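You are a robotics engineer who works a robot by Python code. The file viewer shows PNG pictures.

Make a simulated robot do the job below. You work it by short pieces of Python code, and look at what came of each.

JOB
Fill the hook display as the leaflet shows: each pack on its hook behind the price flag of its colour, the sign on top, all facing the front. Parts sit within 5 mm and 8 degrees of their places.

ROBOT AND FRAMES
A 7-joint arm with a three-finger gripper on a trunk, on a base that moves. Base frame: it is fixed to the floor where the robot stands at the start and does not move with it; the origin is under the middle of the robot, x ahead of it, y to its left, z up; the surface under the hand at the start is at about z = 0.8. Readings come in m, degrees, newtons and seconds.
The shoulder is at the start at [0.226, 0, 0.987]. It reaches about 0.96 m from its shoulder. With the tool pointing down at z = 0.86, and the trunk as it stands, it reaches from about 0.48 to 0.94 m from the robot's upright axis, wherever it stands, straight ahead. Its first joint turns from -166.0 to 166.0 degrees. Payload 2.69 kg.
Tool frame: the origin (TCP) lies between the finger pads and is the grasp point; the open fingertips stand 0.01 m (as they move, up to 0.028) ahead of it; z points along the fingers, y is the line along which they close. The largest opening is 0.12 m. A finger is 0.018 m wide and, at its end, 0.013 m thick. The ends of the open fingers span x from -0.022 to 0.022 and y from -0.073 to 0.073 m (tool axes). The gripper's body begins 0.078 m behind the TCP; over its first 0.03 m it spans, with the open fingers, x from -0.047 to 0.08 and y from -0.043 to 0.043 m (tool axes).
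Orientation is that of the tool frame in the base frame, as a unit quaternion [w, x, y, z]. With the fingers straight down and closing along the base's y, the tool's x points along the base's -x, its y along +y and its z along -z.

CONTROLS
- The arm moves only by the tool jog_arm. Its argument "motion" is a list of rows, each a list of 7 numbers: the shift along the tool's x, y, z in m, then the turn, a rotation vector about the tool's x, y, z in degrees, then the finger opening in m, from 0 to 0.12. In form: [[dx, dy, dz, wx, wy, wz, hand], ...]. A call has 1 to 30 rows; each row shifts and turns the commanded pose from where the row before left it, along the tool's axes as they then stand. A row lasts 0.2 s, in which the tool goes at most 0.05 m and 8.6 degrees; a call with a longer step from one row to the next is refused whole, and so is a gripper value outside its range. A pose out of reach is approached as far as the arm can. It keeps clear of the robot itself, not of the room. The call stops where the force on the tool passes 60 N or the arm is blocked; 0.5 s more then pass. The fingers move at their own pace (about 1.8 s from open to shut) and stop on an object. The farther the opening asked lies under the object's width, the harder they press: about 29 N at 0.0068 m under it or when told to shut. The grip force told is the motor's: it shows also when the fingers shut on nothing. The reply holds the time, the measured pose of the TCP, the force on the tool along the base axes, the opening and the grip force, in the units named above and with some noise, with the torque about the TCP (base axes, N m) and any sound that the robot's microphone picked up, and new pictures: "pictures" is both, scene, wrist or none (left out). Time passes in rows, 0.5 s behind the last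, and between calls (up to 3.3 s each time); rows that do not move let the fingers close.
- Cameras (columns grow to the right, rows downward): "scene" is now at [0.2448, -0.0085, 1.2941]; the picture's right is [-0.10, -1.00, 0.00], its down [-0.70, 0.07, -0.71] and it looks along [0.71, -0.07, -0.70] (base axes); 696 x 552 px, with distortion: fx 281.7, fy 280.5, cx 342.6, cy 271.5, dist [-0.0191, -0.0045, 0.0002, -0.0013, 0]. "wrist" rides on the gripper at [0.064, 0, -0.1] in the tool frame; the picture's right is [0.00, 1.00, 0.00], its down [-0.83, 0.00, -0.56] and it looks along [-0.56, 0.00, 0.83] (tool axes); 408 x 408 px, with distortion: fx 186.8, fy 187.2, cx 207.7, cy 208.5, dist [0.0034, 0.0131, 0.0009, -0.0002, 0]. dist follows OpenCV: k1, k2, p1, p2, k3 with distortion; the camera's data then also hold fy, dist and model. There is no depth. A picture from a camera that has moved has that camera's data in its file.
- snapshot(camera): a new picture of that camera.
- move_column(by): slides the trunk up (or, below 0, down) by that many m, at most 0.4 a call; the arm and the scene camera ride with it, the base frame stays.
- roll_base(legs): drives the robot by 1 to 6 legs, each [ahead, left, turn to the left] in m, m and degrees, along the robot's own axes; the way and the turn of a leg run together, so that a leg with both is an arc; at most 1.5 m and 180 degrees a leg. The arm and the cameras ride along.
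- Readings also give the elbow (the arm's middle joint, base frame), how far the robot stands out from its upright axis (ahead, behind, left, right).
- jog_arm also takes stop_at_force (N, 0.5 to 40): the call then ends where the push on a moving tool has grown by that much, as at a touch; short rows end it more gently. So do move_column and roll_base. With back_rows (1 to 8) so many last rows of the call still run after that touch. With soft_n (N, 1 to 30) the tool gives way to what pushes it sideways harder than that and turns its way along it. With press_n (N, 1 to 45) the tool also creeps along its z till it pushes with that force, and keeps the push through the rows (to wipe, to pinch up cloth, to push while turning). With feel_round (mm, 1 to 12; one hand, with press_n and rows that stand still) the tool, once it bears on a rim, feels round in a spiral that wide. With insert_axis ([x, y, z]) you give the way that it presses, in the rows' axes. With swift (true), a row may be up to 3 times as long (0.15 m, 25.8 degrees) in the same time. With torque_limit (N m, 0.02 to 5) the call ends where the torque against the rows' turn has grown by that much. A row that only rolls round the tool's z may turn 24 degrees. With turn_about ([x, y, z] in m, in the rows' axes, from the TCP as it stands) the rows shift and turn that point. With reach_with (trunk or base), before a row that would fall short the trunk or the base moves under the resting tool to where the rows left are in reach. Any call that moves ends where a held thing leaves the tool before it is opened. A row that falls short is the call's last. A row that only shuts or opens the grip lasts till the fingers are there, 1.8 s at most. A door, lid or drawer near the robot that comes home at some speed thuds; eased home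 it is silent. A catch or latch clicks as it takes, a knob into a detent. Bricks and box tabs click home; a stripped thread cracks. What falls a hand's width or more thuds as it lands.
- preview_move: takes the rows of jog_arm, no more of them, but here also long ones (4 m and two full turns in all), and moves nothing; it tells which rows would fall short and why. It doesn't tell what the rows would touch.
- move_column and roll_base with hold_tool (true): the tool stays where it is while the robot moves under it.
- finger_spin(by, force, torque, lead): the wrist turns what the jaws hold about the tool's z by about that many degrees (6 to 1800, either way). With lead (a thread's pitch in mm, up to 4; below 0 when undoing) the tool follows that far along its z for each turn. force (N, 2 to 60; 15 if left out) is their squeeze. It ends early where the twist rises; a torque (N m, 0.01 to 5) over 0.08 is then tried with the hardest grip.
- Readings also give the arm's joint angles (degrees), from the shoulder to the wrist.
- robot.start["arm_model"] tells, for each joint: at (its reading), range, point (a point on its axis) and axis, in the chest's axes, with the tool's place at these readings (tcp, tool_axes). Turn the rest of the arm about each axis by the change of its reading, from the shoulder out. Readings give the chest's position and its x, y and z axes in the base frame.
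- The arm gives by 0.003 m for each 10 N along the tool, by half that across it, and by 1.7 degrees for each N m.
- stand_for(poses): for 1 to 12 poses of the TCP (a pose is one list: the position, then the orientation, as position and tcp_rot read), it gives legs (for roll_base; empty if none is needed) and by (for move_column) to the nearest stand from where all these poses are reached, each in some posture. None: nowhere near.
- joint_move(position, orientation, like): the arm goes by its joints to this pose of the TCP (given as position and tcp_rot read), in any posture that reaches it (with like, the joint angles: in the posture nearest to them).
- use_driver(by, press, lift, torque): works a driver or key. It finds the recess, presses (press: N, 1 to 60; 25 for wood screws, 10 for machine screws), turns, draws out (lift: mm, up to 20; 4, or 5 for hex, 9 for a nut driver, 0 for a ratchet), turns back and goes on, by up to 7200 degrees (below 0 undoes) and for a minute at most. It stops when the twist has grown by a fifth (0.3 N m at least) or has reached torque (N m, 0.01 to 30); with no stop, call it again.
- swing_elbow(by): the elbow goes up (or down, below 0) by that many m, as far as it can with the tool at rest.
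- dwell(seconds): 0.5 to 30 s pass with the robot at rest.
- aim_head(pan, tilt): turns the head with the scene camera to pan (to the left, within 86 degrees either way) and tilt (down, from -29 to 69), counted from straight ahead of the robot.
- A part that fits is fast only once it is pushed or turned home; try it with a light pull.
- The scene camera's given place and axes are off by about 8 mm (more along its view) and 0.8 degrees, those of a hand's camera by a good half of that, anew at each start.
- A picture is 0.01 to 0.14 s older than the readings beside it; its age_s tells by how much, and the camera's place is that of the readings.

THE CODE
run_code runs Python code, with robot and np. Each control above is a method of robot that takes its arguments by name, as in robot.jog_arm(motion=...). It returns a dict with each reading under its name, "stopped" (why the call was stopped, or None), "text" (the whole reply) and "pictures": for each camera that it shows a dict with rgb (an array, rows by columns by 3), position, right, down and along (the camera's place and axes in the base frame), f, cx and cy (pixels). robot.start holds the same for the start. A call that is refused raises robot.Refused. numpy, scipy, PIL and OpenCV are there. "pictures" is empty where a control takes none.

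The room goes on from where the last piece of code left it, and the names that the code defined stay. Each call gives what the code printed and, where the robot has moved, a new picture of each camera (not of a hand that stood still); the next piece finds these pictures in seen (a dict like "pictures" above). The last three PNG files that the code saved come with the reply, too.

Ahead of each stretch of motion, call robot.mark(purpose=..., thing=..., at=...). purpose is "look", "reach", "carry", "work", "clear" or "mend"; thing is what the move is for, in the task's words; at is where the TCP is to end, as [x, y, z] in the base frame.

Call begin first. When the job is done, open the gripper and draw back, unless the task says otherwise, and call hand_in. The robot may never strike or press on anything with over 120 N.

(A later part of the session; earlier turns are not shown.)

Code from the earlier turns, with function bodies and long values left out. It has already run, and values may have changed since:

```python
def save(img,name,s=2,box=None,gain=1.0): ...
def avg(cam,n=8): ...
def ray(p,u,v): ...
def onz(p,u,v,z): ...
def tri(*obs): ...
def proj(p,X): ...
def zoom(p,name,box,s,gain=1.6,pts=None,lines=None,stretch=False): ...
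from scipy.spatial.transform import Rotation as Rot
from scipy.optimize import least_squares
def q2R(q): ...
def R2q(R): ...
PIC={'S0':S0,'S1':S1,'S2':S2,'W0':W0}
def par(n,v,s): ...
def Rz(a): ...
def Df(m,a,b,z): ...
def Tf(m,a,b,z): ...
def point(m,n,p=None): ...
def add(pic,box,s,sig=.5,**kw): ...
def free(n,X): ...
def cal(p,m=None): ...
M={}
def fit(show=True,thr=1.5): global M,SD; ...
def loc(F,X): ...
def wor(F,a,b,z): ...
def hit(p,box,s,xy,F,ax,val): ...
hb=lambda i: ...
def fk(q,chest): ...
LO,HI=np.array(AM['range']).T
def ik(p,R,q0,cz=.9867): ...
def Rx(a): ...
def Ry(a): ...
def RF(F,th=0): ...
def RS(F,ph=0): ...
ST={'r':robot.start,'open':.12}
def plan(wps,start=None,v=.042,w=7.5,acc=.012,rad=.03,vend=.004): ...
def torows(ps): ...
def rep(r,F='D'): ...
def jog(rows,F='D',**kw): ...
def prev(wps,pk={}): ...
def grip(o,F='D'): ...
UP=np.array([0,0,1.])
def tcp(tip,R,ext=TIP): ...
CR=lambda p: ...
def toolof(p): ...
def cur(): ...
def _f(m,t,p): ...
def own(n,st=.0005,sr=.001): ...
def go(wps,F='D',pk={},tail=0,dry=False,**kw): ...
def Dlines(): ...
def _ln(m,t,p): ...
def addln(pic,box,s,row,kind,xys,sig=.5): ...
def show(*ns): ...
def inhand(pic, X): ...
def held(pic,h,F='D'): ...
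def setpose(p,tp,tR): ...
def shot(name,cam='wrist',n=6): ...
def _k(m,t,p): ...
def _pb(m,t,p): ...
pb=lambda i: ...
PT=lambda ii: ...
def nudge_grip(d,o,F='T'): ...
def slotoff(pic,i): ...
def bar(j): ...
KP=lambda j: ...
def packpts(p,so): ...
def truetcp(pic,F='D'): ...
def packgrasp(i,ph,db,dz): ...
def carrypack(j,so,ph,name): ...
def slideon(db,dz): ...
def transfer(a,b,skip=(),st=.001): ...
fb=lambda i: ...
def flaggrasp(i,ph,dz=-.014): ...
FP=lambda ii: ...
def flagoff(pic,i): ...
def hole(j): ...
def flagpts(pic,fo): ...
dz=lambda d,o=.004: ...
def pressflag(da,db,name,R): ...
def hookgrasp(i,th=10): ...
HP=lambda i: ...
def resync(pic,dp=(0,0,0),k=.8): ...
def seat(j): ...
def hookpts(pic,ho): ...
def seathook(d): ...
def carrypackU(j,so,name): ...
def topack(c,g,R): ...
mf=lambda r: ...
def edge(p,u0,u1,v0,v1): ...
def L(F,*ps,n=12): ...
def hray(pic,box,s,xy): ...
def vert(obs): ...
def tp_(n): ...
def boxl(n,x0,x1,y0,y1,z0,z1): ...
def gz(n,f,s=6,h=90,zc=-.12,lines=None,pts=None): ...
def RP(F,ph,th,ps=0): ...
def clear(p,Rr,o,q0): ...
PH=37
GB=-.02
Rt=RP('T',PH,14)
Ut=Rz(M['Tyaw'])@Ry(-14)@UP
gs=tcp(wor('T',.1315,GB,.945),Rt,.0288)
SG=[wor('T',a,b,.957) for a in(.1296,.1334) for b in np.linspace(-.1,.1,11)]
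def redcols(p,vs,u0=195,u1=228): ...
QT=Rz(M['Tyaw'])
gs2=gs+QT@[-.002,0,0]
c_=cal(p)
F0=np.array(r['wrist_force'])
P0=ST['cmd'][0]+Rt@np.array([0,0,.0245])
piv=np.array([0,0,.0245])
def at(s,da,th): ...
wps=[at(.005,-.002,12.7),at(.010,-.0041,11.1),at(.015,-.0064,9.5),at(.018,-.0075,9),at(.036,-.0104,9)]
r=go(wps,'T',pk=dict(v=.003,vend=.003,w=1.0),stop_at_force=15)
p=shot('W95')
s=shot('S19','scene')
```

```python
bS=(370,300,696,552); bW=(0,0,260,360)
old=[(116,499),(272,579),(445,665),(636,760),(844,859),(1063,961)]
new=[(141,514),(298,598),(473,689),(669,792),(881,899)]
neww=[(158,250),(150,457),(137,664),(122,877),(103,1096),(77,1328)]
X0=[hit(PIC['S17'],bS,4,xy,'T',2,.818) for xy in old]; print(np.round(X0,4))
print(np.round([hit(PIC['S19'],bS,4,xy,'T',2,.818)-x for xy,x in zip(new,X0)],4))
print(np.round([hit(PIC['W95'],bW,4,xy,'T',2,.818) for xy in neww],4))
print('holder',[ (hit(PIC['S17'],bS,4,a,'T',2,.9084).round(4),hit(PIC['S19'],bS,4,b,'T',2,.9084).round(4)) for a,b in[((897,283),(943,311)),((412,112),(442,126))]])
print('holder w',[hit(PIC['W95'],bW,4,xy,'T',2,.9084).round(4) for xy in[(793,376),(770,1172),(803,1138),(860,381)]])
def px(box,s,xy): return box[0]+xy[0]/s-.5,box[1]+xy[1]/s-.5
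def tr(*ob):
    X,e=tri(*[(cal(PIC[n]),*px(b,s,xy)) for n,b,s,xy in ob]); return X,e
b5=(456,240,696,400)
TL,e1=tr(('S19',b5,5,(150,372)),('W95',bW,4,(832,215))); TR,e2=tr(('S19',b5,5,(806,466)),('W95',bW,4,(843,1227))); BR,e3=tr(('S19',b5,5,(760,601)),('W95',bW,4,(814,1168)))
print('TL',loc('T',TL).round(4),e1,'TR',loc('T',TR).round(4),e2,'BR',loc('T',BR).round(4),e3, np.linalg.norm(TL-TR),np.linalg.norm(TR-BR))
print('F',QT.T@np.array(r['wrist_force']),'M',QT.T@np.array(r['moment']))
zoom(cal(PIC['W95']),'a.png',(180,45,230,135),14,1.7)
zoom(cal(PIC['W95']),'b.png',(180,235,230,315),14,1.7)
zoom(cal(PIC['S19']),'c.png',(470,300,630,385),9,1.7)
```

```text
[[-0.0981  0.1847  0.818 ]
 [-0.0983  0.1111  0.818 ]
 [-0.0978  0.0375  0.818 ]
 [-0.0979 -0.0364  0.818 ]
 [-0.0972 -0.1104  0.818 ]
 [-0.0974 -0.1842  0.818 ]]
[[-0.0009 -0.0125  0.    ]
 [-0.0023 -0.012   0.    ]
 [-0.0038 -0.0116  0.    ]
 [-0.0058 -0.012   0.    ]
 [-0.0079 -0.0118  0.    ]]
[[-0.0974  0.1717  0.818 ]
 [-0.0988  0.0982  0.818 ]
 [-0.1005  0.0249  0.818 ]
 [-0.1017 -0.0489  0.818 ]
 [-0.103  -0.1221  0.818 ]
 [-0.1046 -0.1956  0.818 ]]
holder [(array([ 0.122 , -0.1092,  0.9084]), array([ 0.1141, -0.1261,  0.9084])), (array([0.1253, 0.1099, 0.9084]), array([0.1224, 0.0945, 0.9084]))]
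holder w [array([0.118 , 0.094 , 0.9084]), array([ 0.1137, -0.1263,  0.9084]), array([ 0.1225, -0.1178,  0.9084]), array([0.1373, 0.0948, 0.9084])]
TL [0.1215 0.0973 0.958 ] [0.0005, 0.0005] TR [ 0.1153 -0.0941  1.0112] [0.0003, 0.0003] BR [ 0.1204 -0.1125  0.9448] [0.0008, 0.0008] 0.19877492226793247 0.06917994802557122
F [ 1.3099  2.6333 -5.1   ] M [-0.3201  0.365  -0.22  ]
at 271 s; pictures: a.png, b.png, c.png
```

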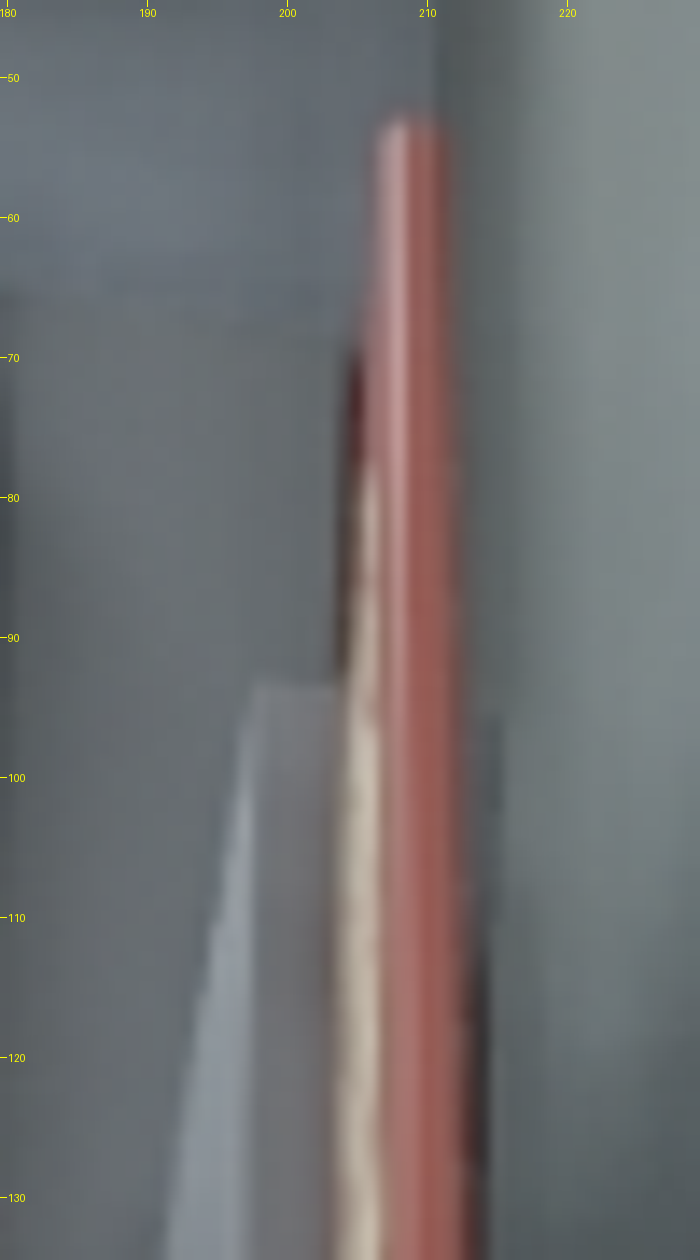

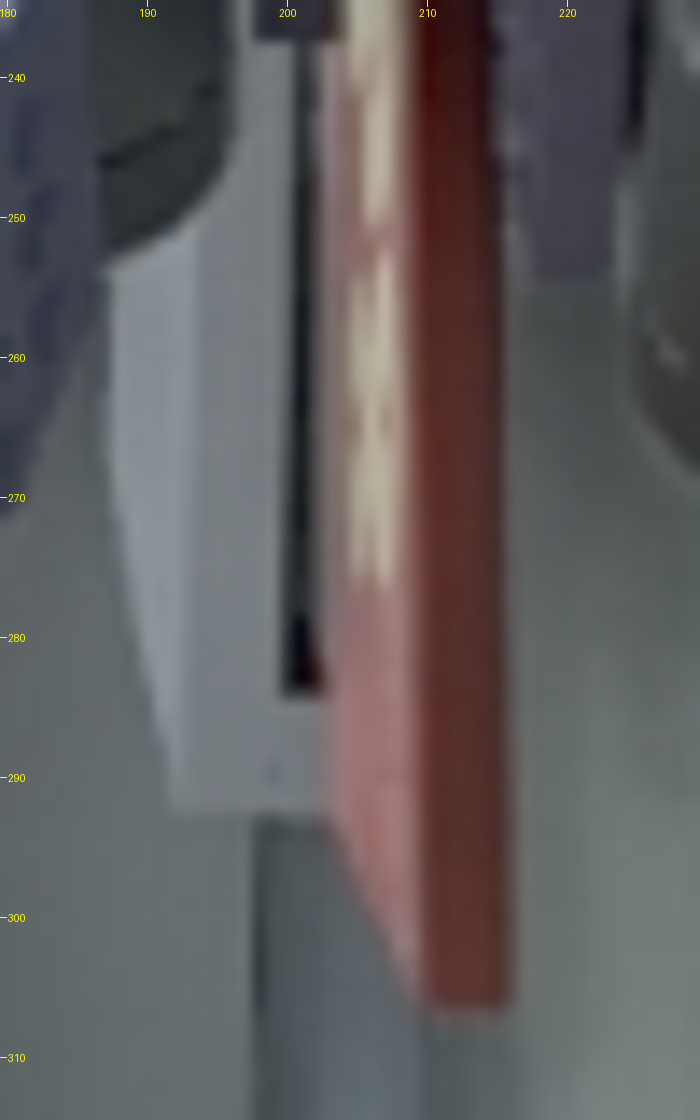

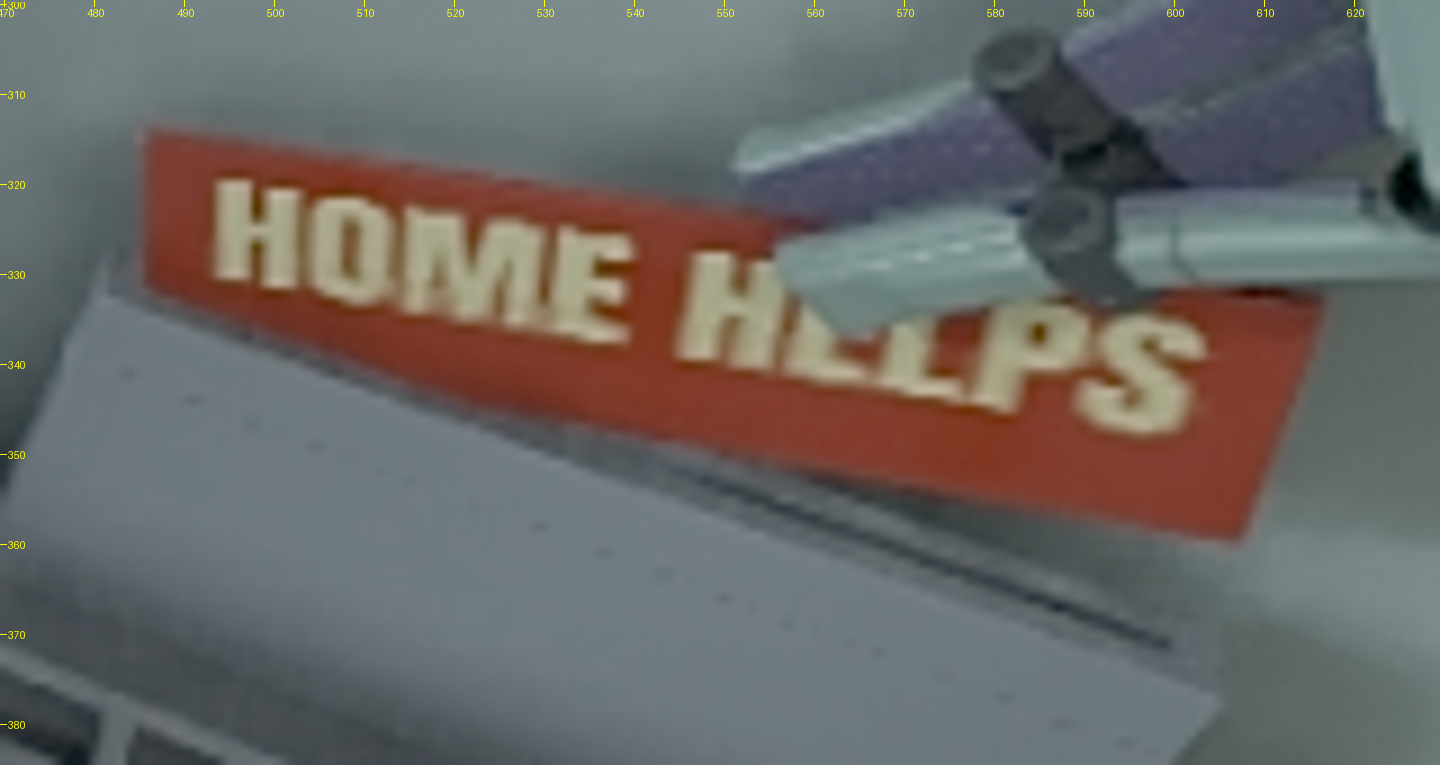

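```python
p=PIC['W95']; c_=cal(p); tl=lambda X:p['tR'].T@(X-p['tp'])
BL=TL+BR-TR
print('tool frame',[tl(X).round(4) for X in(TL,TR,BR,BL)])
mid=BL+(BR-BL)*.2+(TL-BL)*.1
Y=[]
for X,u in((TL,209.7),(TR,212.65),(BR,205.0),(mid,205.0)):
    q=tl(X); q[1]=0
    u0,v0=proj(c_,[p['tp']+p['tR']@q])[0]; u1=proj(c_,[p['tp']+p['tR']@(q+[0,.001,0])])[0][0]
    q[1]=(u-u0)/(u1-u0)*.001-.0004; Y.append(q); print(q.round(4),round(u0,1),round(v0,1))
Y=np.array(Y); co=np.linalg.lstsq(np.c_[Y[:,0],Y[:,2],np.ones(4)],Y[:,1],rcond=None)[0]; print(co,np.c_[Y[:,0],Y[:,2],np.ones(4)]@co-Y[:,1])
n=np.array([-co[0],1,-co[1]]); n/=np.linalg.norm(n); nT=QT.T@p['tR']@n
print('sign normal in T',nT.round(4),'pitch',np.degrees(np.arcsin(nT[2])),'yaw',np.degrees(np.arctan2(nT[1],nT[0])))
yT=QT.T@p['tR'][:,1]; print('pads',np.degrees(np.arcsin(yT[2])),np.degrees(np.arctan2(yT[1],yT[0])))
yT=QT.T@q2R(r['tcp_rot'])[:,1]; print('pads read',np.degrees(np.arcsin(yT[2])),np.degrees(np.arctan2(yT[1],yT[0])))
a,b=tl(TL),tl(TR)
for x in(.022,.009,.004,0,-.004,-.009,-.022): print(x,'top edge z',round(a[2]+(b[2]-a[2])*(x-a[0])/(b[0]-a[0]),4),'y there', round(co@[x,.02,1],4))
print('pinch pt',loc('T',p['tp']+p['tR']@[-.005,0,.02]))
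for th,ps in((4,1.2),(3.5,1.2)):
    Rr=RP('T',PH,th,ps); print((QT.T@Rr[:,1]).round(3),clear(p['tp']+p['tR']@[-.005,0,.02]-Rr@[-.005,0,.02],Rr,.004,np.array([77.3,83.8,-59.4,84.6,-65.7,100.3,-68.8])))
print('at grasp',clear(PIC['W93']['tp'],PIC['W93']['tR'],.0185,np.array([77.3,83.8,-59.4,84.6,-65.7,100.3,-68.8])))
```

```text
tool frame [array([ 0.0824, -0.0017,  0.1162]), array([-0.0391,  0.0002, -0.041 ]), array([-0.0936, -0.005 ,  0.0013]), array([ 0.0279, -0.0068,  0.1586])]
[ 0.0824 -0.0005  0.1162] 209.8 52.7
[-0.0391  0.0011 -0.041 ] 209.9 306.9
[-0.0936 -0.0035  0.0013] 208.4 292.4
[ 0.0091 -0.0047  0.1229] 208.8 138.7
[ 0.0493 -0.0495  0.0011] [-0.0001  0.0001 -0.0001  0.0001]
sign normal in T [ 0.9964 -0.0091  0.0846] pitch 4.854139192656413 yaw -0.5239462736910071
pads 8.8094385387638 0.05196389090840233
pads read 8.976717236526195 -0.017158069768060072
0.022 top edge z 0.0381 y there 0.0012
0.009 top edge z 0.0213 y there 0.0006
0.004 top edge z 0.0148 y there 0.0003
0 top edge z 0.0096 y there 0.0001
-0.004 top edge z 0.0044 y there -0.0001
-0.009 top edge z -0.002 y there -0.0003
-0.022 top edge z -0.0189 y there -0.001
pinch pt [ 0.1195 -0.0303  0.983 ]
[ 0.997 -0.021  0.07 ] (array([ 75.,  85., -60.,  81., -64., 103., -66.]), 0.0, {'tip': 0.0317, 'knuck': 0.0381, 'body': 0.0526, 'hous': 0.0441, 'barrel': 0.0446, 'hub': 0.0279}, array([ 0.103, -0.176,  1.189]), array([-0.217, -0.202,  1.022]))
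[ 0.998 -0.021  0.061] (array([ 75.,  86., -60.,  80., -64., 103., -66.]), 0.0, {'tip': 0.0316, 'knuck': 0.0384, 'body': 0.0532, 'hous': 0.0455, 'barrel': 0.0444, 'hub': 0.0276}, array([ 0.103, -0.18 ,  1.196]), array([-0.217, -0.202,  1.028]))
at grasp (array([ 79.,  79., -61.,  88., -70.,  95., -73.]), 0.0, {'tip': 0.0515, 'knuck': 0.0512, 'body': 0.0522, 'hous': 0.028, 'barrel': 0.0229, 'hub': 0.006}, array([ 0.081, -0.179,  1.146]), array([-0.241, -0.21 ,  0.984]))
at 271 s; pictures: none, as the robot has not moved
```

```python
piv=np.array([-.005,0,.02]); pc,Rc=ST['cmd']; P1=pc+Rc@piv+QT@[.001,0,0]
R1=RP('T',PH,3.7,.9)
robot.mark(purpose='mend',thing='sign',at=(P1-R1@piv+UP*.03).tolist())
r=go([dict(p=P1-R1@piv,R=R1)],'T',pk=dict(v=.003,vend=.003,w=1.4),stop_at_force=10,tail=3)
print('F',QT.T@mf(r),'M',QT.T@np.array(r['moment']))
p=shot('W96'); zoom(cal(p),'a.png',(130,0,300,330),4,1.8)
s=shot('S20','scene'); zoom(s,'c.png',(456,240,696,400),5,1.8)
```

```text
t 272.1 T [ 0.1179 -0.0383  1.0036] F [ 0.1  0.8 -1.3] M [-0.12, 0.07, -0.09] w 0.0044 26.8 q [75.9, 87.4, -62.3, 80.3, -61.9, 101.5, -67.3] el [0.3415, -0.3414, 1.0351] cz 1.0349 STOP: None ['mean force: [0.26, 0.29, -1.36]', "joints allow a turn about the tool's z of: [200.0, -110.0]"]
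  rows 7 cam err mm [ 0.8  1.3 -0.9] deg [-0.2  -0.45  0.13] read err [ 0.1 -1.  -0.3]
F [ 0.2122  0.3266 -1.36  ] M [-0.1294  0.0507 -0.09  ]
at 272 s; pictures: scene, wrist, a.png, c.png
```

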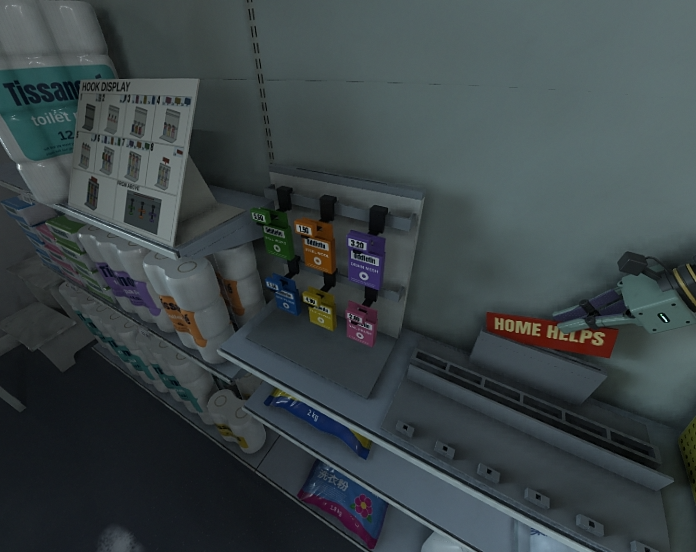

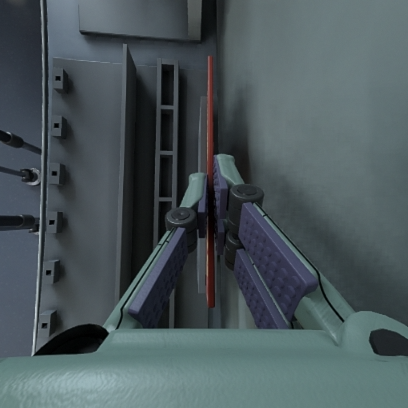

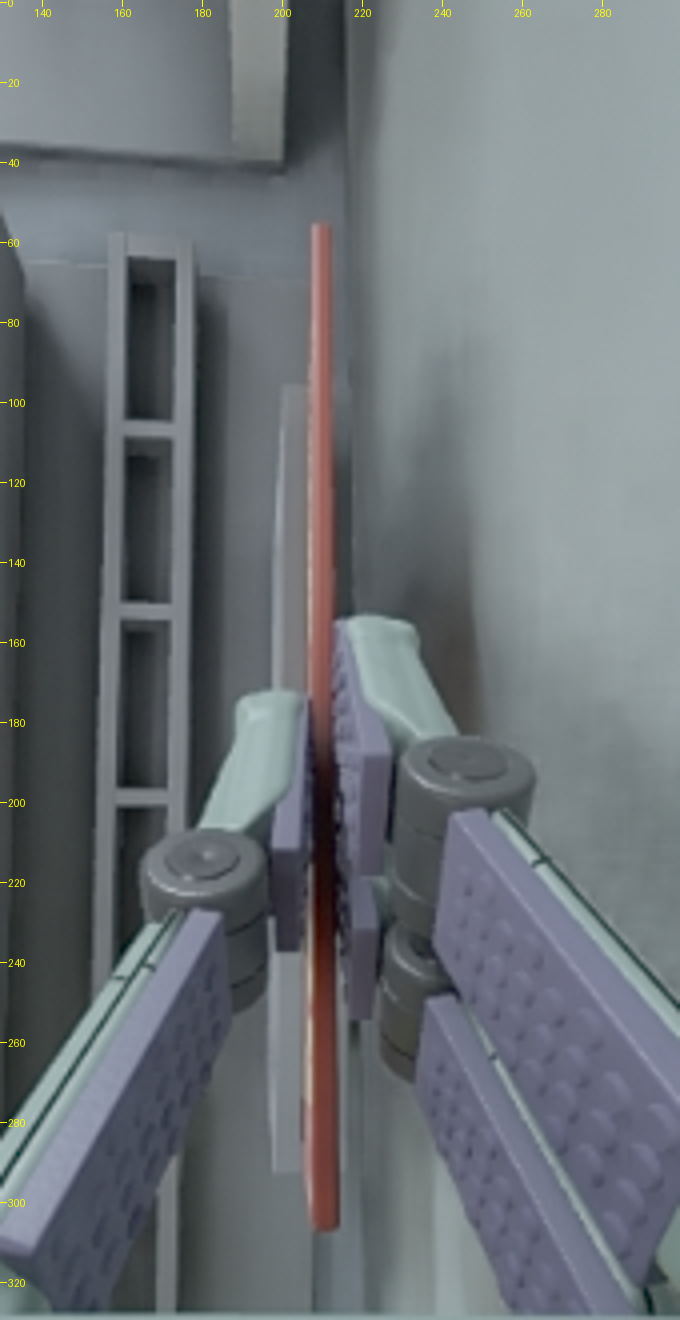

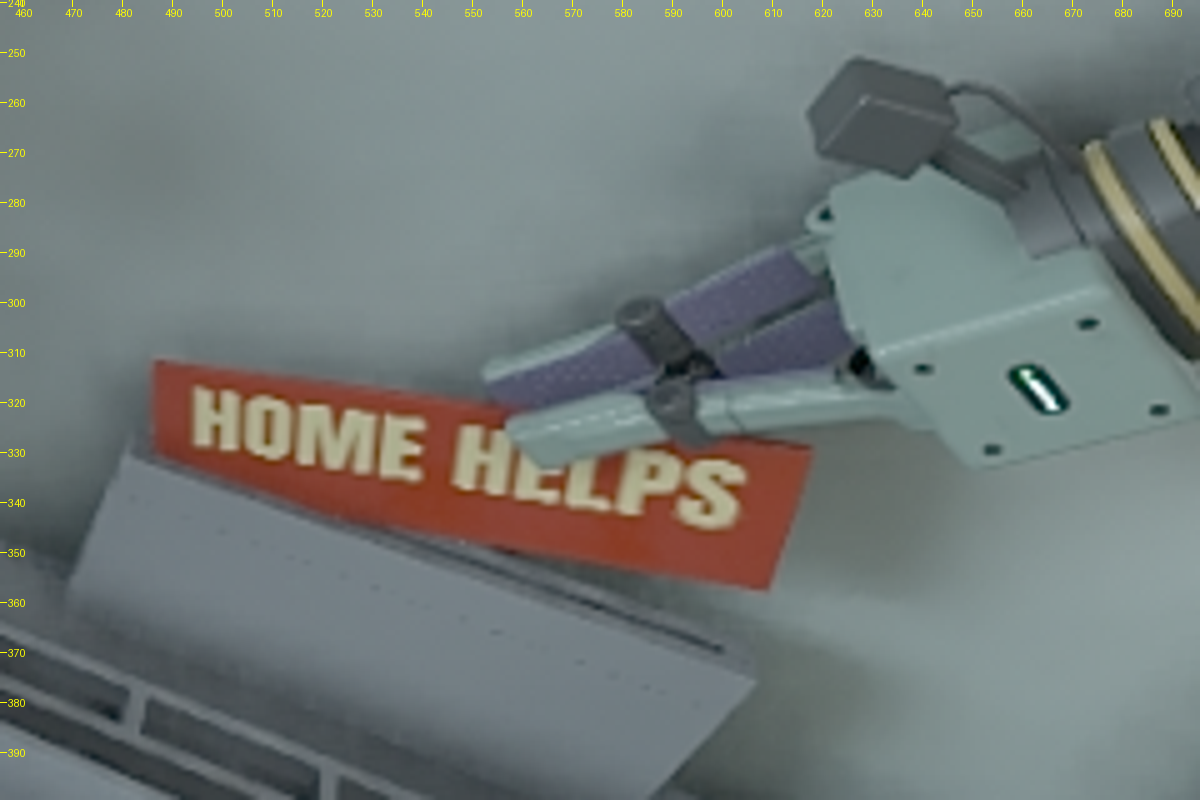

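```python
pc,Rc=ST['cmd']; pv=Rc.T@(wor('T',.1275,.065,.903)-pc); P2=pc+Rc@pv
R2=RP('T',PH,3.2,1.4); U2=QT@Ry(-3.2)@UP
r=go([dict(p=P2-R2@pv+U2*.0008,R=R2,rad=.0005),dict(p=P2-R2@pv+U2*.028,v=.004)],'T',pk=dict(v=.002,vend=.004,w=.5),stop_at_force=3,tail=2)
print('F',QT.T@np.array(r['wrist_force']),'M',QT.T@np.array(r['moment']))
p=shot('W97'); zoom(cal(p),'a.png',(130,0,300,330),4,1.8)
s=shot('S21','scene'); zoom(s,'c.png',(466,270,646,400),8,1.8)
```

```text
t 274.5 T [ 0.1168 -0.0365  1.0313] F [ 0.7 -0.8 -0.2] M [0.0, -0.01, -0.01] w 0.0037 26.9 q [75.0, 89.8, -60.8, 78.4, -59.9, 103.3, -65.7] el [0.35, -0.3398, 1.0527] cz 1.0349 STOP: None ['mean force: [0.41, 0.25, -0.66]', "joints allow a turn about the tool's z of: [180.0, -110.0]"]
  rows 11 cam err mm [ 1.   0.7 -0.8] deg [ 0.1  -0.44  0.32] read err [ 0.6  0.8 -0.6]
F [ 0.7315 -0.7968 -0.2   ] M [ 0.0015 -0.0099 -0.01  ]
at 275 s; pictures: scene, wrist, a.png, c.png
```

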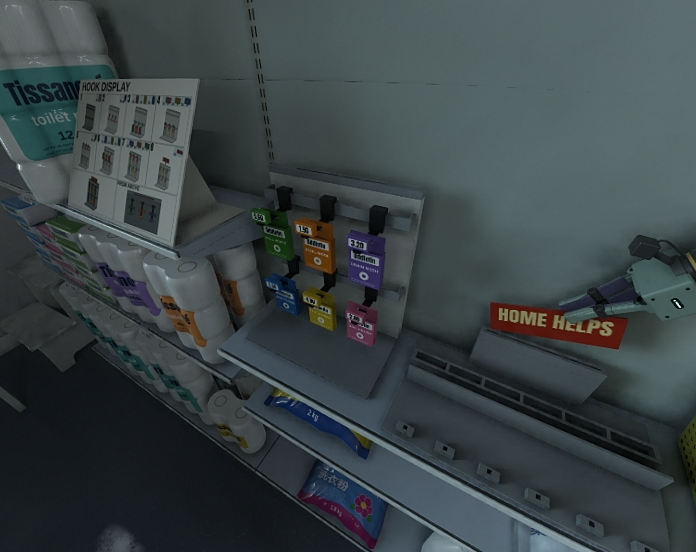

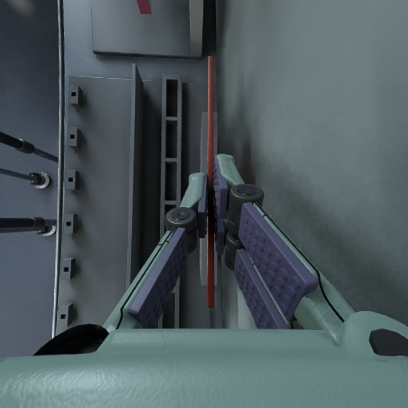

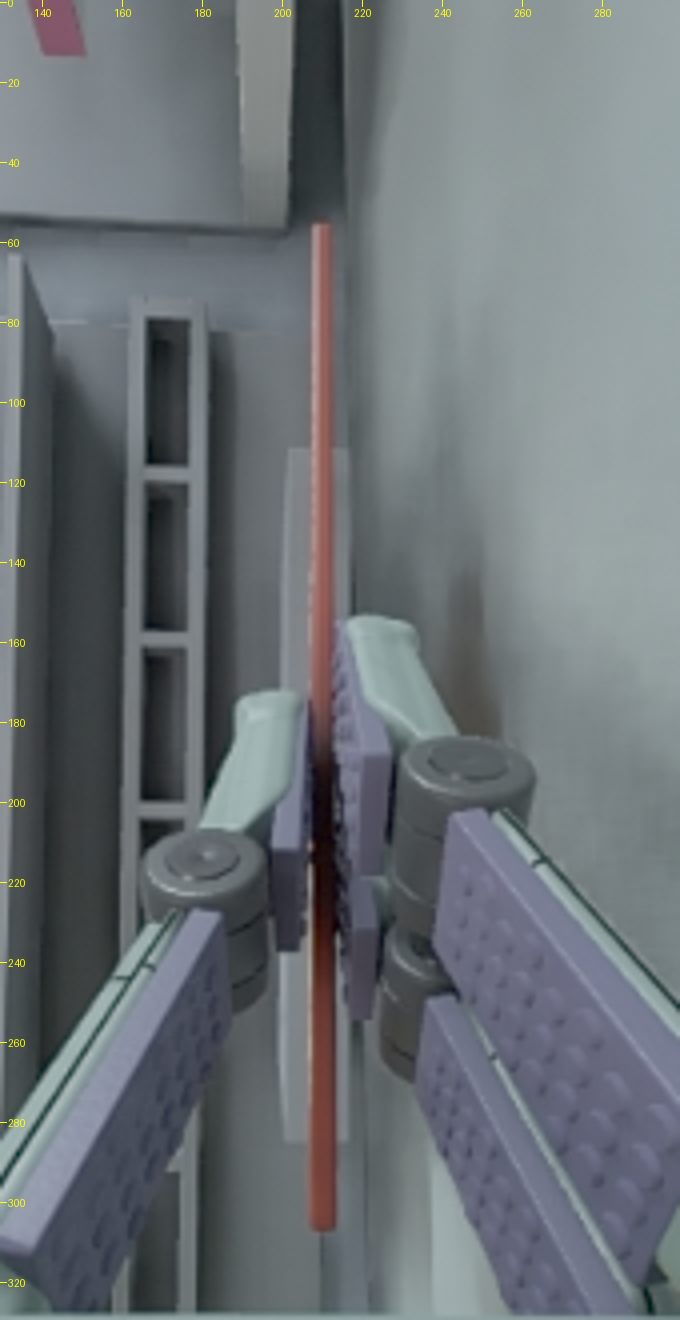

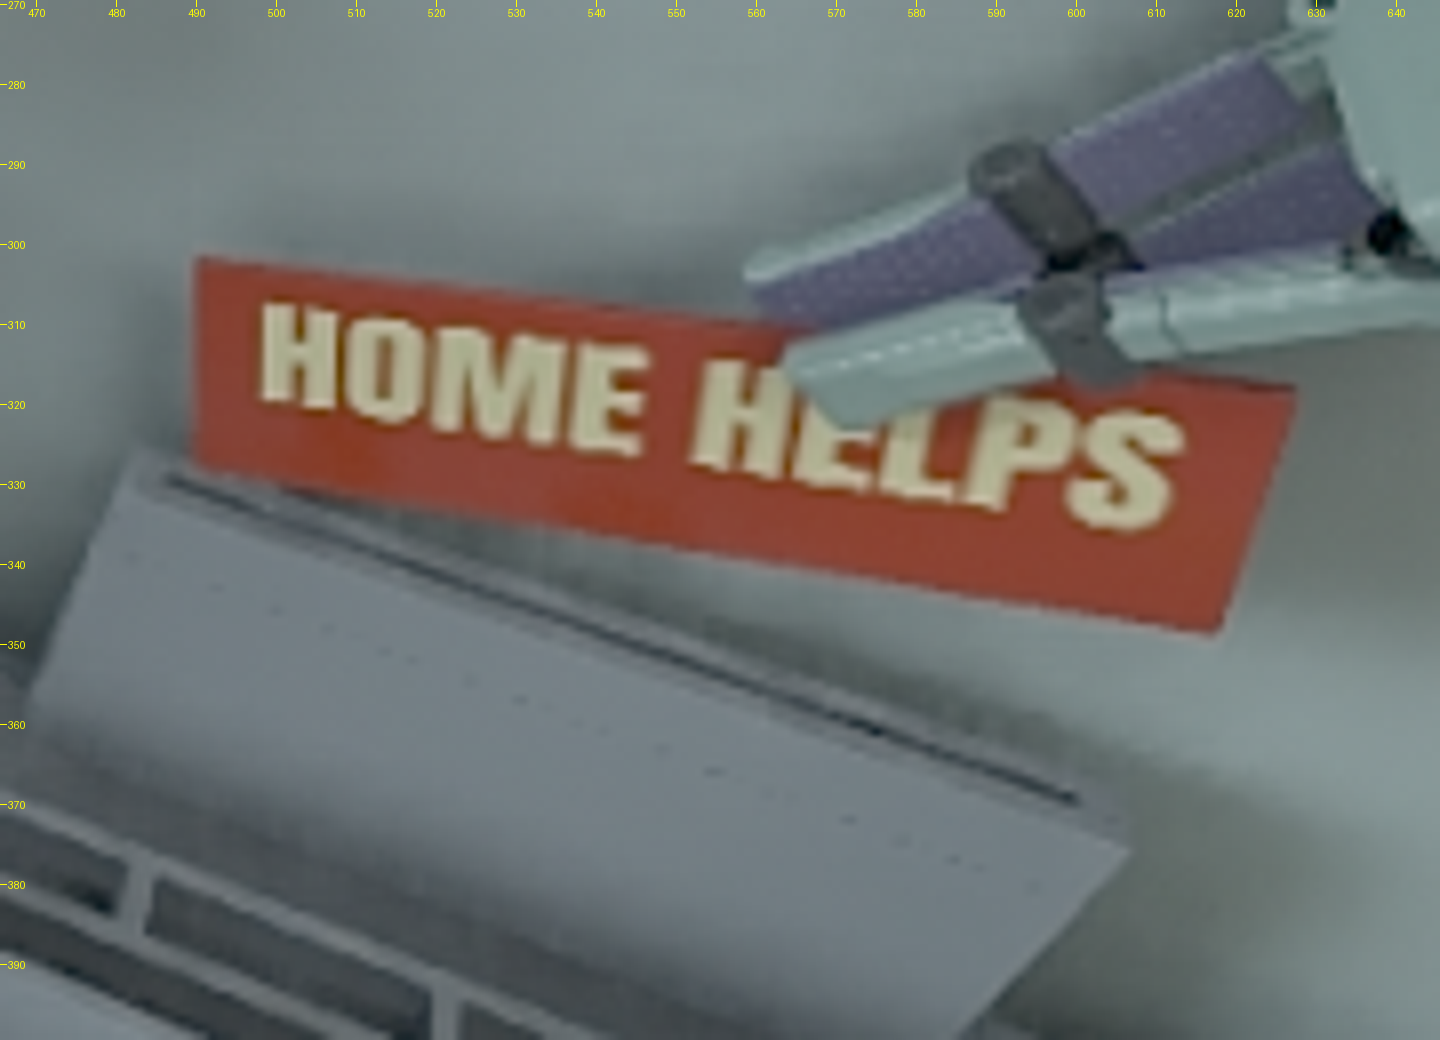

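```python
def scorn(x,yy=-.002):
    x0,z0,an,H=x[:4]; eb=np.array([np.cos(an),0,np.sin(an)]); ez=np.array([np.sin(an),0,-np.cos(an)]); o=np.array([x0,yy+.0004,z0])
    return dict(TL=o+.1*eb+H*ez,TR=o-.1*eb+H*ez,BR=o-.1*eb,BL=o+.1*eb)
SO=[('S21','W97',(466,270,646,400),8,dict(TL=(195,261),TR=(1297,391),BR=(1220,635),BL=(192,466)))]
def sfit(WV=(55.3,307.0),wp='W97'):
    def f(x):
        out=[]
        for i,(sn,wn,bx,s,d) in enumerate(SO):
            P=PIC[wn]; C=scorn(x); dt=x[4+3*i:7+3*i]
            for k,xy in d.items(): out+=list((proj(cal(PIC[sn]),[P['tp']+dt+P['tR']@C[k]])[0]-px(bx,s,xy))/.35)
            out+=list(dt/.0008)
        P=PIC[wp]; C=scorn(x,0)
        for k,v in zip(('TL','TR'),WV): out.append((proj(cal(P),[P['tp']+P['tR']@C[k]])[0][1]-v)/.7)
        out.append((x[3]-.07)/.003)
        return np.array(out)
    s=least_squares(f,np.r_[-.033,.08,np.radians(52.5),.07,np.zeros(3*len(SO))],x_scale=.001)
    print(s.x[:2].round(4),np.degrees(s.x[2]).round(2),s.x[3:].round(4),s.fun.round(1)); return s.x
SX=sfit()
# slot on the display
bw=(140,270,240,320)
print('W50 cap top front',hit(PIC['W50'],bw,12,(600,313),'D',0,0).round(4),'bottom',hit(PIC['W50'],bw,12,(500,130),'D',0,0).round(4))
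zt=hit(PIC['W50'],bw,12,(600,313),'D',0,0)[2]
print([hit(PIC['W50'],bw,12,xy,'D',2,zt).round(4) for xy in[(757,347),(757,371),(700,393)]])
bw=(100,270,260,320); zt=hit(PIC['W61'],bw,8,(1000,216),'D',0,0)[2]; print(zt,[hit(PIC['W61'],bw,8,xy,'D',2,zt).round(4) for xy in[(900,233),(902,248),(900,265)]])
bw=(0,265,140,320); zt=hit(PIC['W56'],bw,9,(133,287),'D',0,0); print(zt,[hit(PIC['W56'],bw,9,xy,'D',2,zt[2]).round(4) for xy in[(272,349),(903,300),(910,314)]])
for n,xys in(('S13',[(284,45),(736,124)]),('S17',[(283,52),(738,132)])): print(n,[hit(PIC[n],(240,160,440,360),5,xy,'D',0,.01).round(4) for xy in xys])
```

```text
[-0.0348  0.0805] 53.19 [ 0.0698  0.0001 -0.0006  0.0005] [-1.   0.   0.5  0.4 -0.6 -0.6  0.5  0.5  0.1 -0.8  0.6 -0.1  0.4 -0.1]
W50 cap top front [0.     0.0894 1.1837] bottom [0.     0.0805 1.1701]
[array([0.0078, 0.101 , 1.1837]), array([0.0138, 0.101 , 1.1837]), array([0.0197, 0.0963, 1.1837])]
1.1842162648279737 [array([ 0.0061, -0.1025,  1.1842]), array([ 0.0118, -0.1021,  1.1842]), array([ 0.0185, -0.1022,  1.1842])]
[ 0.     -0.17    1.1841] [array([ 0.0208, -0.1714,  1.1841]), array([ 0.008 , -0.1008,  1.1841]), array([ 0.0126, -0.102 ,  1.1841])]
S13 [array([0.01  , 0.1013, 1.1842]), array([ 0.01  , -0.1015,  1.184 ])]
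S17 [array([0.01  , 0.1022, 1.1837]), array([ 0.01  , -0.1026,  1.1838])]
at 275 s; pictures: none, as the robot has not moved
```

```python
so=np.array([SX[0],.0004,SX[1]]); PS=float(np.degrees(SX[2])); QD=Rz(M['Dyaw'])
def sp(a,b,z,th,ph=None,ps=0,**k):
    Rr=RP('D',PS if ph is None else ph,th,ps); return dict(p=wor('D',a,b,z)-Rr@so,R=Rr,**k)
def ikx(p,Rr,q0,cz=1.036):
    ch=np.array([.1259,.0008,cz])
    def f(q):
        a,b,_=fk(q,ch); return np.r_[(a-p)*1000,Rot.from_matrix(b@Rr.T).as_rotvec()*300,(q-q0)*.003,np.maximum(0,8-np.minimum(q-LO,HI-q))*.05]
    s=least_squares(f,np.clip(q0,LO+1,HI-1),bounds=(LO,HI)); return s.x.round(2),round(float(np.linalg.norm(s.fun[:6])),1),None
ik0=ik; ik=ikx
qn=np.array([75.0,89.8,-60.8,78.4,-59.9,103.3,-65.7])
for th in (0,2,3,4):
    w_=sp(.01,0,1.172,th); print(th,clear(w_['p'],w_['R'],.014,qn))
w_=sp(.01,0,1.22,4); print(clear(w_['p'],w_['R'],.014,qn))
print('now',clear(PIC['W97']['tp'],PIC['W97']['tR'],.004,qn))
pc,Rc=ST['cmd']; print(loc('D',pc+Rc@so),loc('D',PIC['W97']['tp']+PIC['W97']['tR']@so))
wps=[sp(0,-.44,1.0,6,PS-12,v=.02,rad=.04),sp(-.008,-.35,1.232,6,rad=.08),sp(.004,-.012,1.225,4.5,rad=.025),sp(.0085,0,1.197,3.3,ps=.2,v=.01)]
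go(wps,dry=True)
for p_,R_,_ in plan(wps,start=ST['cmd']):
    C=scorn(SX,0); print(loc('D',p_+R_@C['BL']).round(3),loc('D',p_+R_@C['TL']).round(3),clear(p_,R_,.004,qn)[2])
```

```text
0 (array([ 37.03, 109.43, -57.51,  72.89, -49.62,  79.65, -28.87]), 0.0, {'tip': 0.0296, 'knuck': 0.0396, 'body': 0.0526, 'hous': 0.0516, 'barrel': 0.0597, 'hub': 0.0657}, array([0.113, 0.198, 1.389]), array([-0.083, -0.016,  1.174]))
2 (array([ 37.9 , 109.35, -57.15,  74.79, -50.55,  78.46, -29.25]), 0.0, {'tip': 0.0281, 'knuck': 0.0371, 'body': 0.0491, 'hous': 0.0453, 'barrel': 0.0519, 'hub': 0.0586}, array([0.106, 0.198, 1.389]), array([-0.085, -0.021,  1.173]))
3 (array([ 38.33, 109.29, -56.96,  75.73, -51.03,  77.87, -29.43]), 0.0, {'tip': 0.0274, 'knuck': 0.0358, 'body': 0.0474, 'hous': 0.0421, 'barrel': 0.0481, 'hub': 0.0552}, array([0.102, 0.198, 1.389]), array([-0.086, -0.023,  1.173]))
4 (array([ 38.75, 109.23, -56.77,  76.67, -51.52,  77.29, -29.6 ]), 0.0, {'tip': 0.0267, 'knuck': 0.0345, 'body': 0.0456, 'hous': 0.0389, 'barrel': 0.0442, 'hub': 0.0516}, array([0.098, 0.198, 1.389]), array([-0.087, -0.026,  1.173]))
(array([ 35.52, 114.48, -55.89,  67.61, -49.4 ,  81.79, -30.65]), 0.0, {'tip': 0.0267, 'knuck': 0.0345, 'body': 0.0456, 'hous': 0.0389, 'barrel': 0.0443, 'hub': 0.0512}, array([0.098, 0.198, 1.437]), array([-0.092, -0.002,  1.203]))
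now (array([ 75.04,  89.64, -60.9 ,  78.39, -60.05, 103.24, -65.92]), 0.0, {'tip': 0.0303, 'knuck': 0.0371, 'body': 0.052, 'hous': 0.0443, 'barrel': 0.0442, 'hub': 0.0275}, array([ 0.103, -0.179,  1.218]), array([-0.217, -0.202,  1.051]))
[ 0.0182 -0.4471  0.9468] [ 0.0192 -0.4463  0.9461]
22 every row is in reach
[ 0.022 -0.351  0.919] [ 0.019 -0.332  0.986] {'tip': 0.0295, 'knuck': 0.0364, 'body': 0.0513, 'hous': 0.044, 'barrel': 0.044, 'hub': 0.0273}
[ 0.019 -0.35   0.929] [ 0.015 -0.331  0.996] {'tip': 0.0261, 'knuck': 0.0328, 'body': 0.0476, 'hous': 0.0397, 'barrel': 0.0397, 'hub': 0.0233}
[ 0.012 -0.347  0.949] [ 0.007 -0.33   1.017] {'tip': 0.0195, 'knuck': 0.0259, 'body': 0.0404, 'hous': 0.0313, 'barrel': 0.0315, 'hub': 0.0158}
[ 0.007 -0.342  0.97 ] [ 0.    -0.327  1.038] {'tip': 0.014, 'knuck': 0.0201, 'body': 0.0344, 'hous': 0.0242, 'barrel': 0.0245, 'hub': 0.0096}
[ 0.003 -0.336  0.993] [-0.004 -0.322  1.061] {'tip': 0.0105, 'knuck': 0.0164, 'body': 0.0306, 'hous': 0.02, 'barrel': 0.0207, 'hub': 0.0066}
[ 0.    -0.325  1.025] [-0.007 -0.313  1.093] {'tip': 0.0082, 'knuck': 0.0143, 'body': 0.0286, 'hous': 0.0181, 'barrel': 0.0196, 'hub': 0.0065}
[-0.001 -0.309  1.067] [-0.009 -0.3    1.136] {'tip': 0.007, 'knuck': 0.0132, 'body': 0.0277, 'hous': 0.0174, 'barrel': 0.0197, 'hub': 0.0081}
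[-0.003 -0.294  1.11 ] [-0.01  -0.287  1.179] {'tip': 0.0058, 'knuck': 0.0121, 'body': 0.0267, 'hous': 0.0166, 'barrel': 0.0196, 'hub': 0.0091}
[-0.005 -0.278  1.153] [-0.012 -0.273  1.223] {'tip': 0.0045, 'knuck': 0.011, 'body': 0.0258, 'hous': 0.0159, 'barrel': 0.0193, 'hub': 0.0096}
[-0.006 -0.255  1.194] [-0.013 -0.253  1.263] {'tip': 0.0037, 'knuck': 0.0104, 'body': 0.0253, 'hous': 0.0157, 'barrel': 0.0199, 'hub': 0.0119}
[-0.006 -0.221  1.221] [-0.014 -0.221  1.291] {'tip': 0.0038, 'knuck': 0.0107, 'body': 0.0258, 'hous': 0.0164, 'barrel': 0.0214, 'hub': 0.0163}
[-0.006 -0.181  1.23 ] [-0.012 -0.181  1.3  ] {'tip': 0.0049, 'knuck': 0.0118, 'body': 0.0271, 'hous': 0.018, 'barrel': 0.0234, 'hub': 0.0203}
[-0.004 -0.141  1.23 ] [-0.011 -0.141  1.299] {'tip': 0.0064, 'knuck': 0.0135, 'body': 0.0288, 'hous': 0.02, 'barrel': 0.0255, 'hub': 0.0244}
[-0.003 -0.1    1.229] [-0.009 -0.1    1.298] {'tip': 0.008, 'knuck': 0.0152, 'body': 0.0306, 'hous': 0.022, 'barrel': 0.0276, 'hub': 0.0283}
[-0.001 -0.06   1.228] [-0.008 -0.06   1.298] {'tip': 0.0096, 'knuck': 0.0168, 'body': 0.0323, 'hous': 0.024, 'barrel': 0.0296, 'hub': 0.032}
[ 0.    -0.02   1.227] [-0.006 -0.02   1.297] {'tip': 0.0111, 'knuck': 0.0185, 'body': 0.0341, 'hous': 0.026, 'barrel': 0.0315, 'hub': 0.0354}
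[0.002 0.021 1.226] [-0.004  0.021  1.296] {'tip': 0.0127, 'knuck': 0.0201, 'body': 0.0358, 'hous': 0.028, 'barrel': 0.0333, 'hub': 0.0386}
[0.003 0.054 1.226] [-0.003  0.054  1.295] {'tip': 0.014, 'knuck': 0.0215, 'body': 0.0372, 'hous': 0.0297, 'barrel': 0.0348, 'hub': 0.0411}
[0.004 0.076 1.224] [-0.002  0.076  1.294] {'tip': 0.0151, 'knuck': 0.0226, 'body': 0.0384, 'hous': 0.031, 'barrel': 0.0361, 'hub': 0.0429}
[0.005 0.086 1.22 ] [-0.     0.086  1.289] {'tip': 0.0162, 'knuck': 0.0239, 'body': 0.0397, 'hous': 0.0325, 'barrel': 0.0376, 'hub': 0.0447}
[0.006 0.093 1.213] [0.001 0.093 1.283] {'tip': 0.0176, 'knuck': 0.0254, 'body': 0.0414, 'hous': 0.0346, 'barrel': 0.0398, 'hub': 0.047}
[0.008 0.097 1.204] [0.003 0.097 1.274] {'tip': 0.0192, 'knuck': 0.0272, 'body': 0.0433, 'hous': 0.037, 'barrel': 0.0424, 'hub': 0.0496}
[0.009 0.1   1.197] [0.005 0.1   1.267] {'tip': 0.0206, 'knuck': 0.0287, 'body': 0.0449, 'hous': 0.039, 'barrel': 0.0446, 'hub': 0.0518}
at 275 s; pictures: scene, wrist
```

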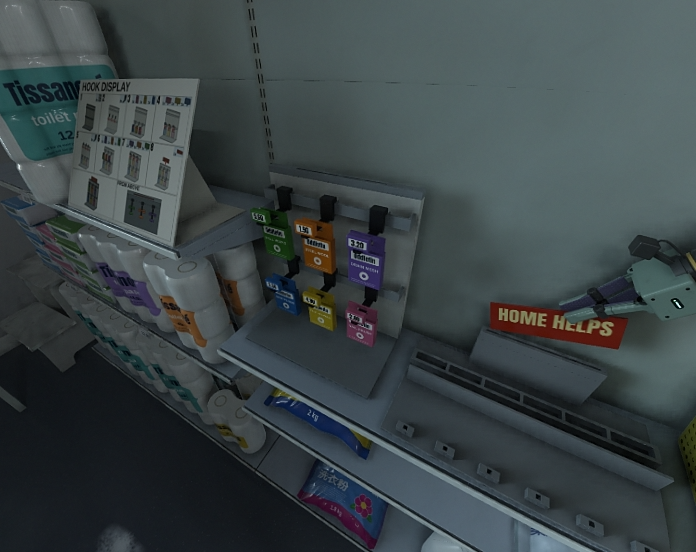

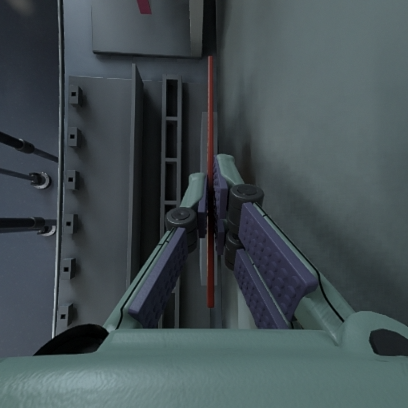

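```python
robot.mark(purpose='carry',thing='sign',at=sp(.01,0,1.172,3)['p'].tolist())
wps[-1]=sp(.008,0,1.197,3.0,ps=.2,v=.01)
r=go(wps,tail=1)
p=shot('W98'); s=shot('S22','scene'); C=scorn(SX)
CP=[wor('D',a,b,1.184) for a in(0,.02) for b in(-.17,-.1,-.05,0,.05,.1,.17)]
zoom(cal(p),'a.png',(150,0,270,330),5,1.6,pts=CP)
zoom(cal(s),'b.png',(260,90,440,210),8,1.8,pts=[p['tp']+p['tR']@v for v in C.values()]+[wor('D',.01,b,1.184) for b in(-.1016,.1016)])
C=scorn(SX,0); print({k:loc('D',p['tp']+p['tR']@v).round(4) for k,v in C.items()})
```

```text
t 279.3 D [ 0.0037 -0.0451  1.2729] F [ 0.   0.5 -0.2] M [0.0, 0.0, 0.0] w 0.0037 26.8 q [36.3, 110.5, -54.2, 72.2, -52.4, 80.8, -28.6] el [0.5077, -0.174, 1.1801] cz 1.0352 STOP: None ["joints allow a turn about the tool's z of: [210.0, -150.0]"]
  rows 23 cam err mm [-0.9  0.5 -0.4] deg [ 0.27 -0.58  0.27] read err [ 0.2 -1.5 -0.1]
{'TL': array([0.0043, 0.099 , 1.2672]), 'TR': array([ 0.0041, -0.101 ,  1.2659]), 'BR': array([ 0.0081, -0.1006,  1.1963]), 'BL': array([0.0083, 0.0994, 1.1975])}
at 279 s; pictures: scene, wrist, a.png, b.png
```

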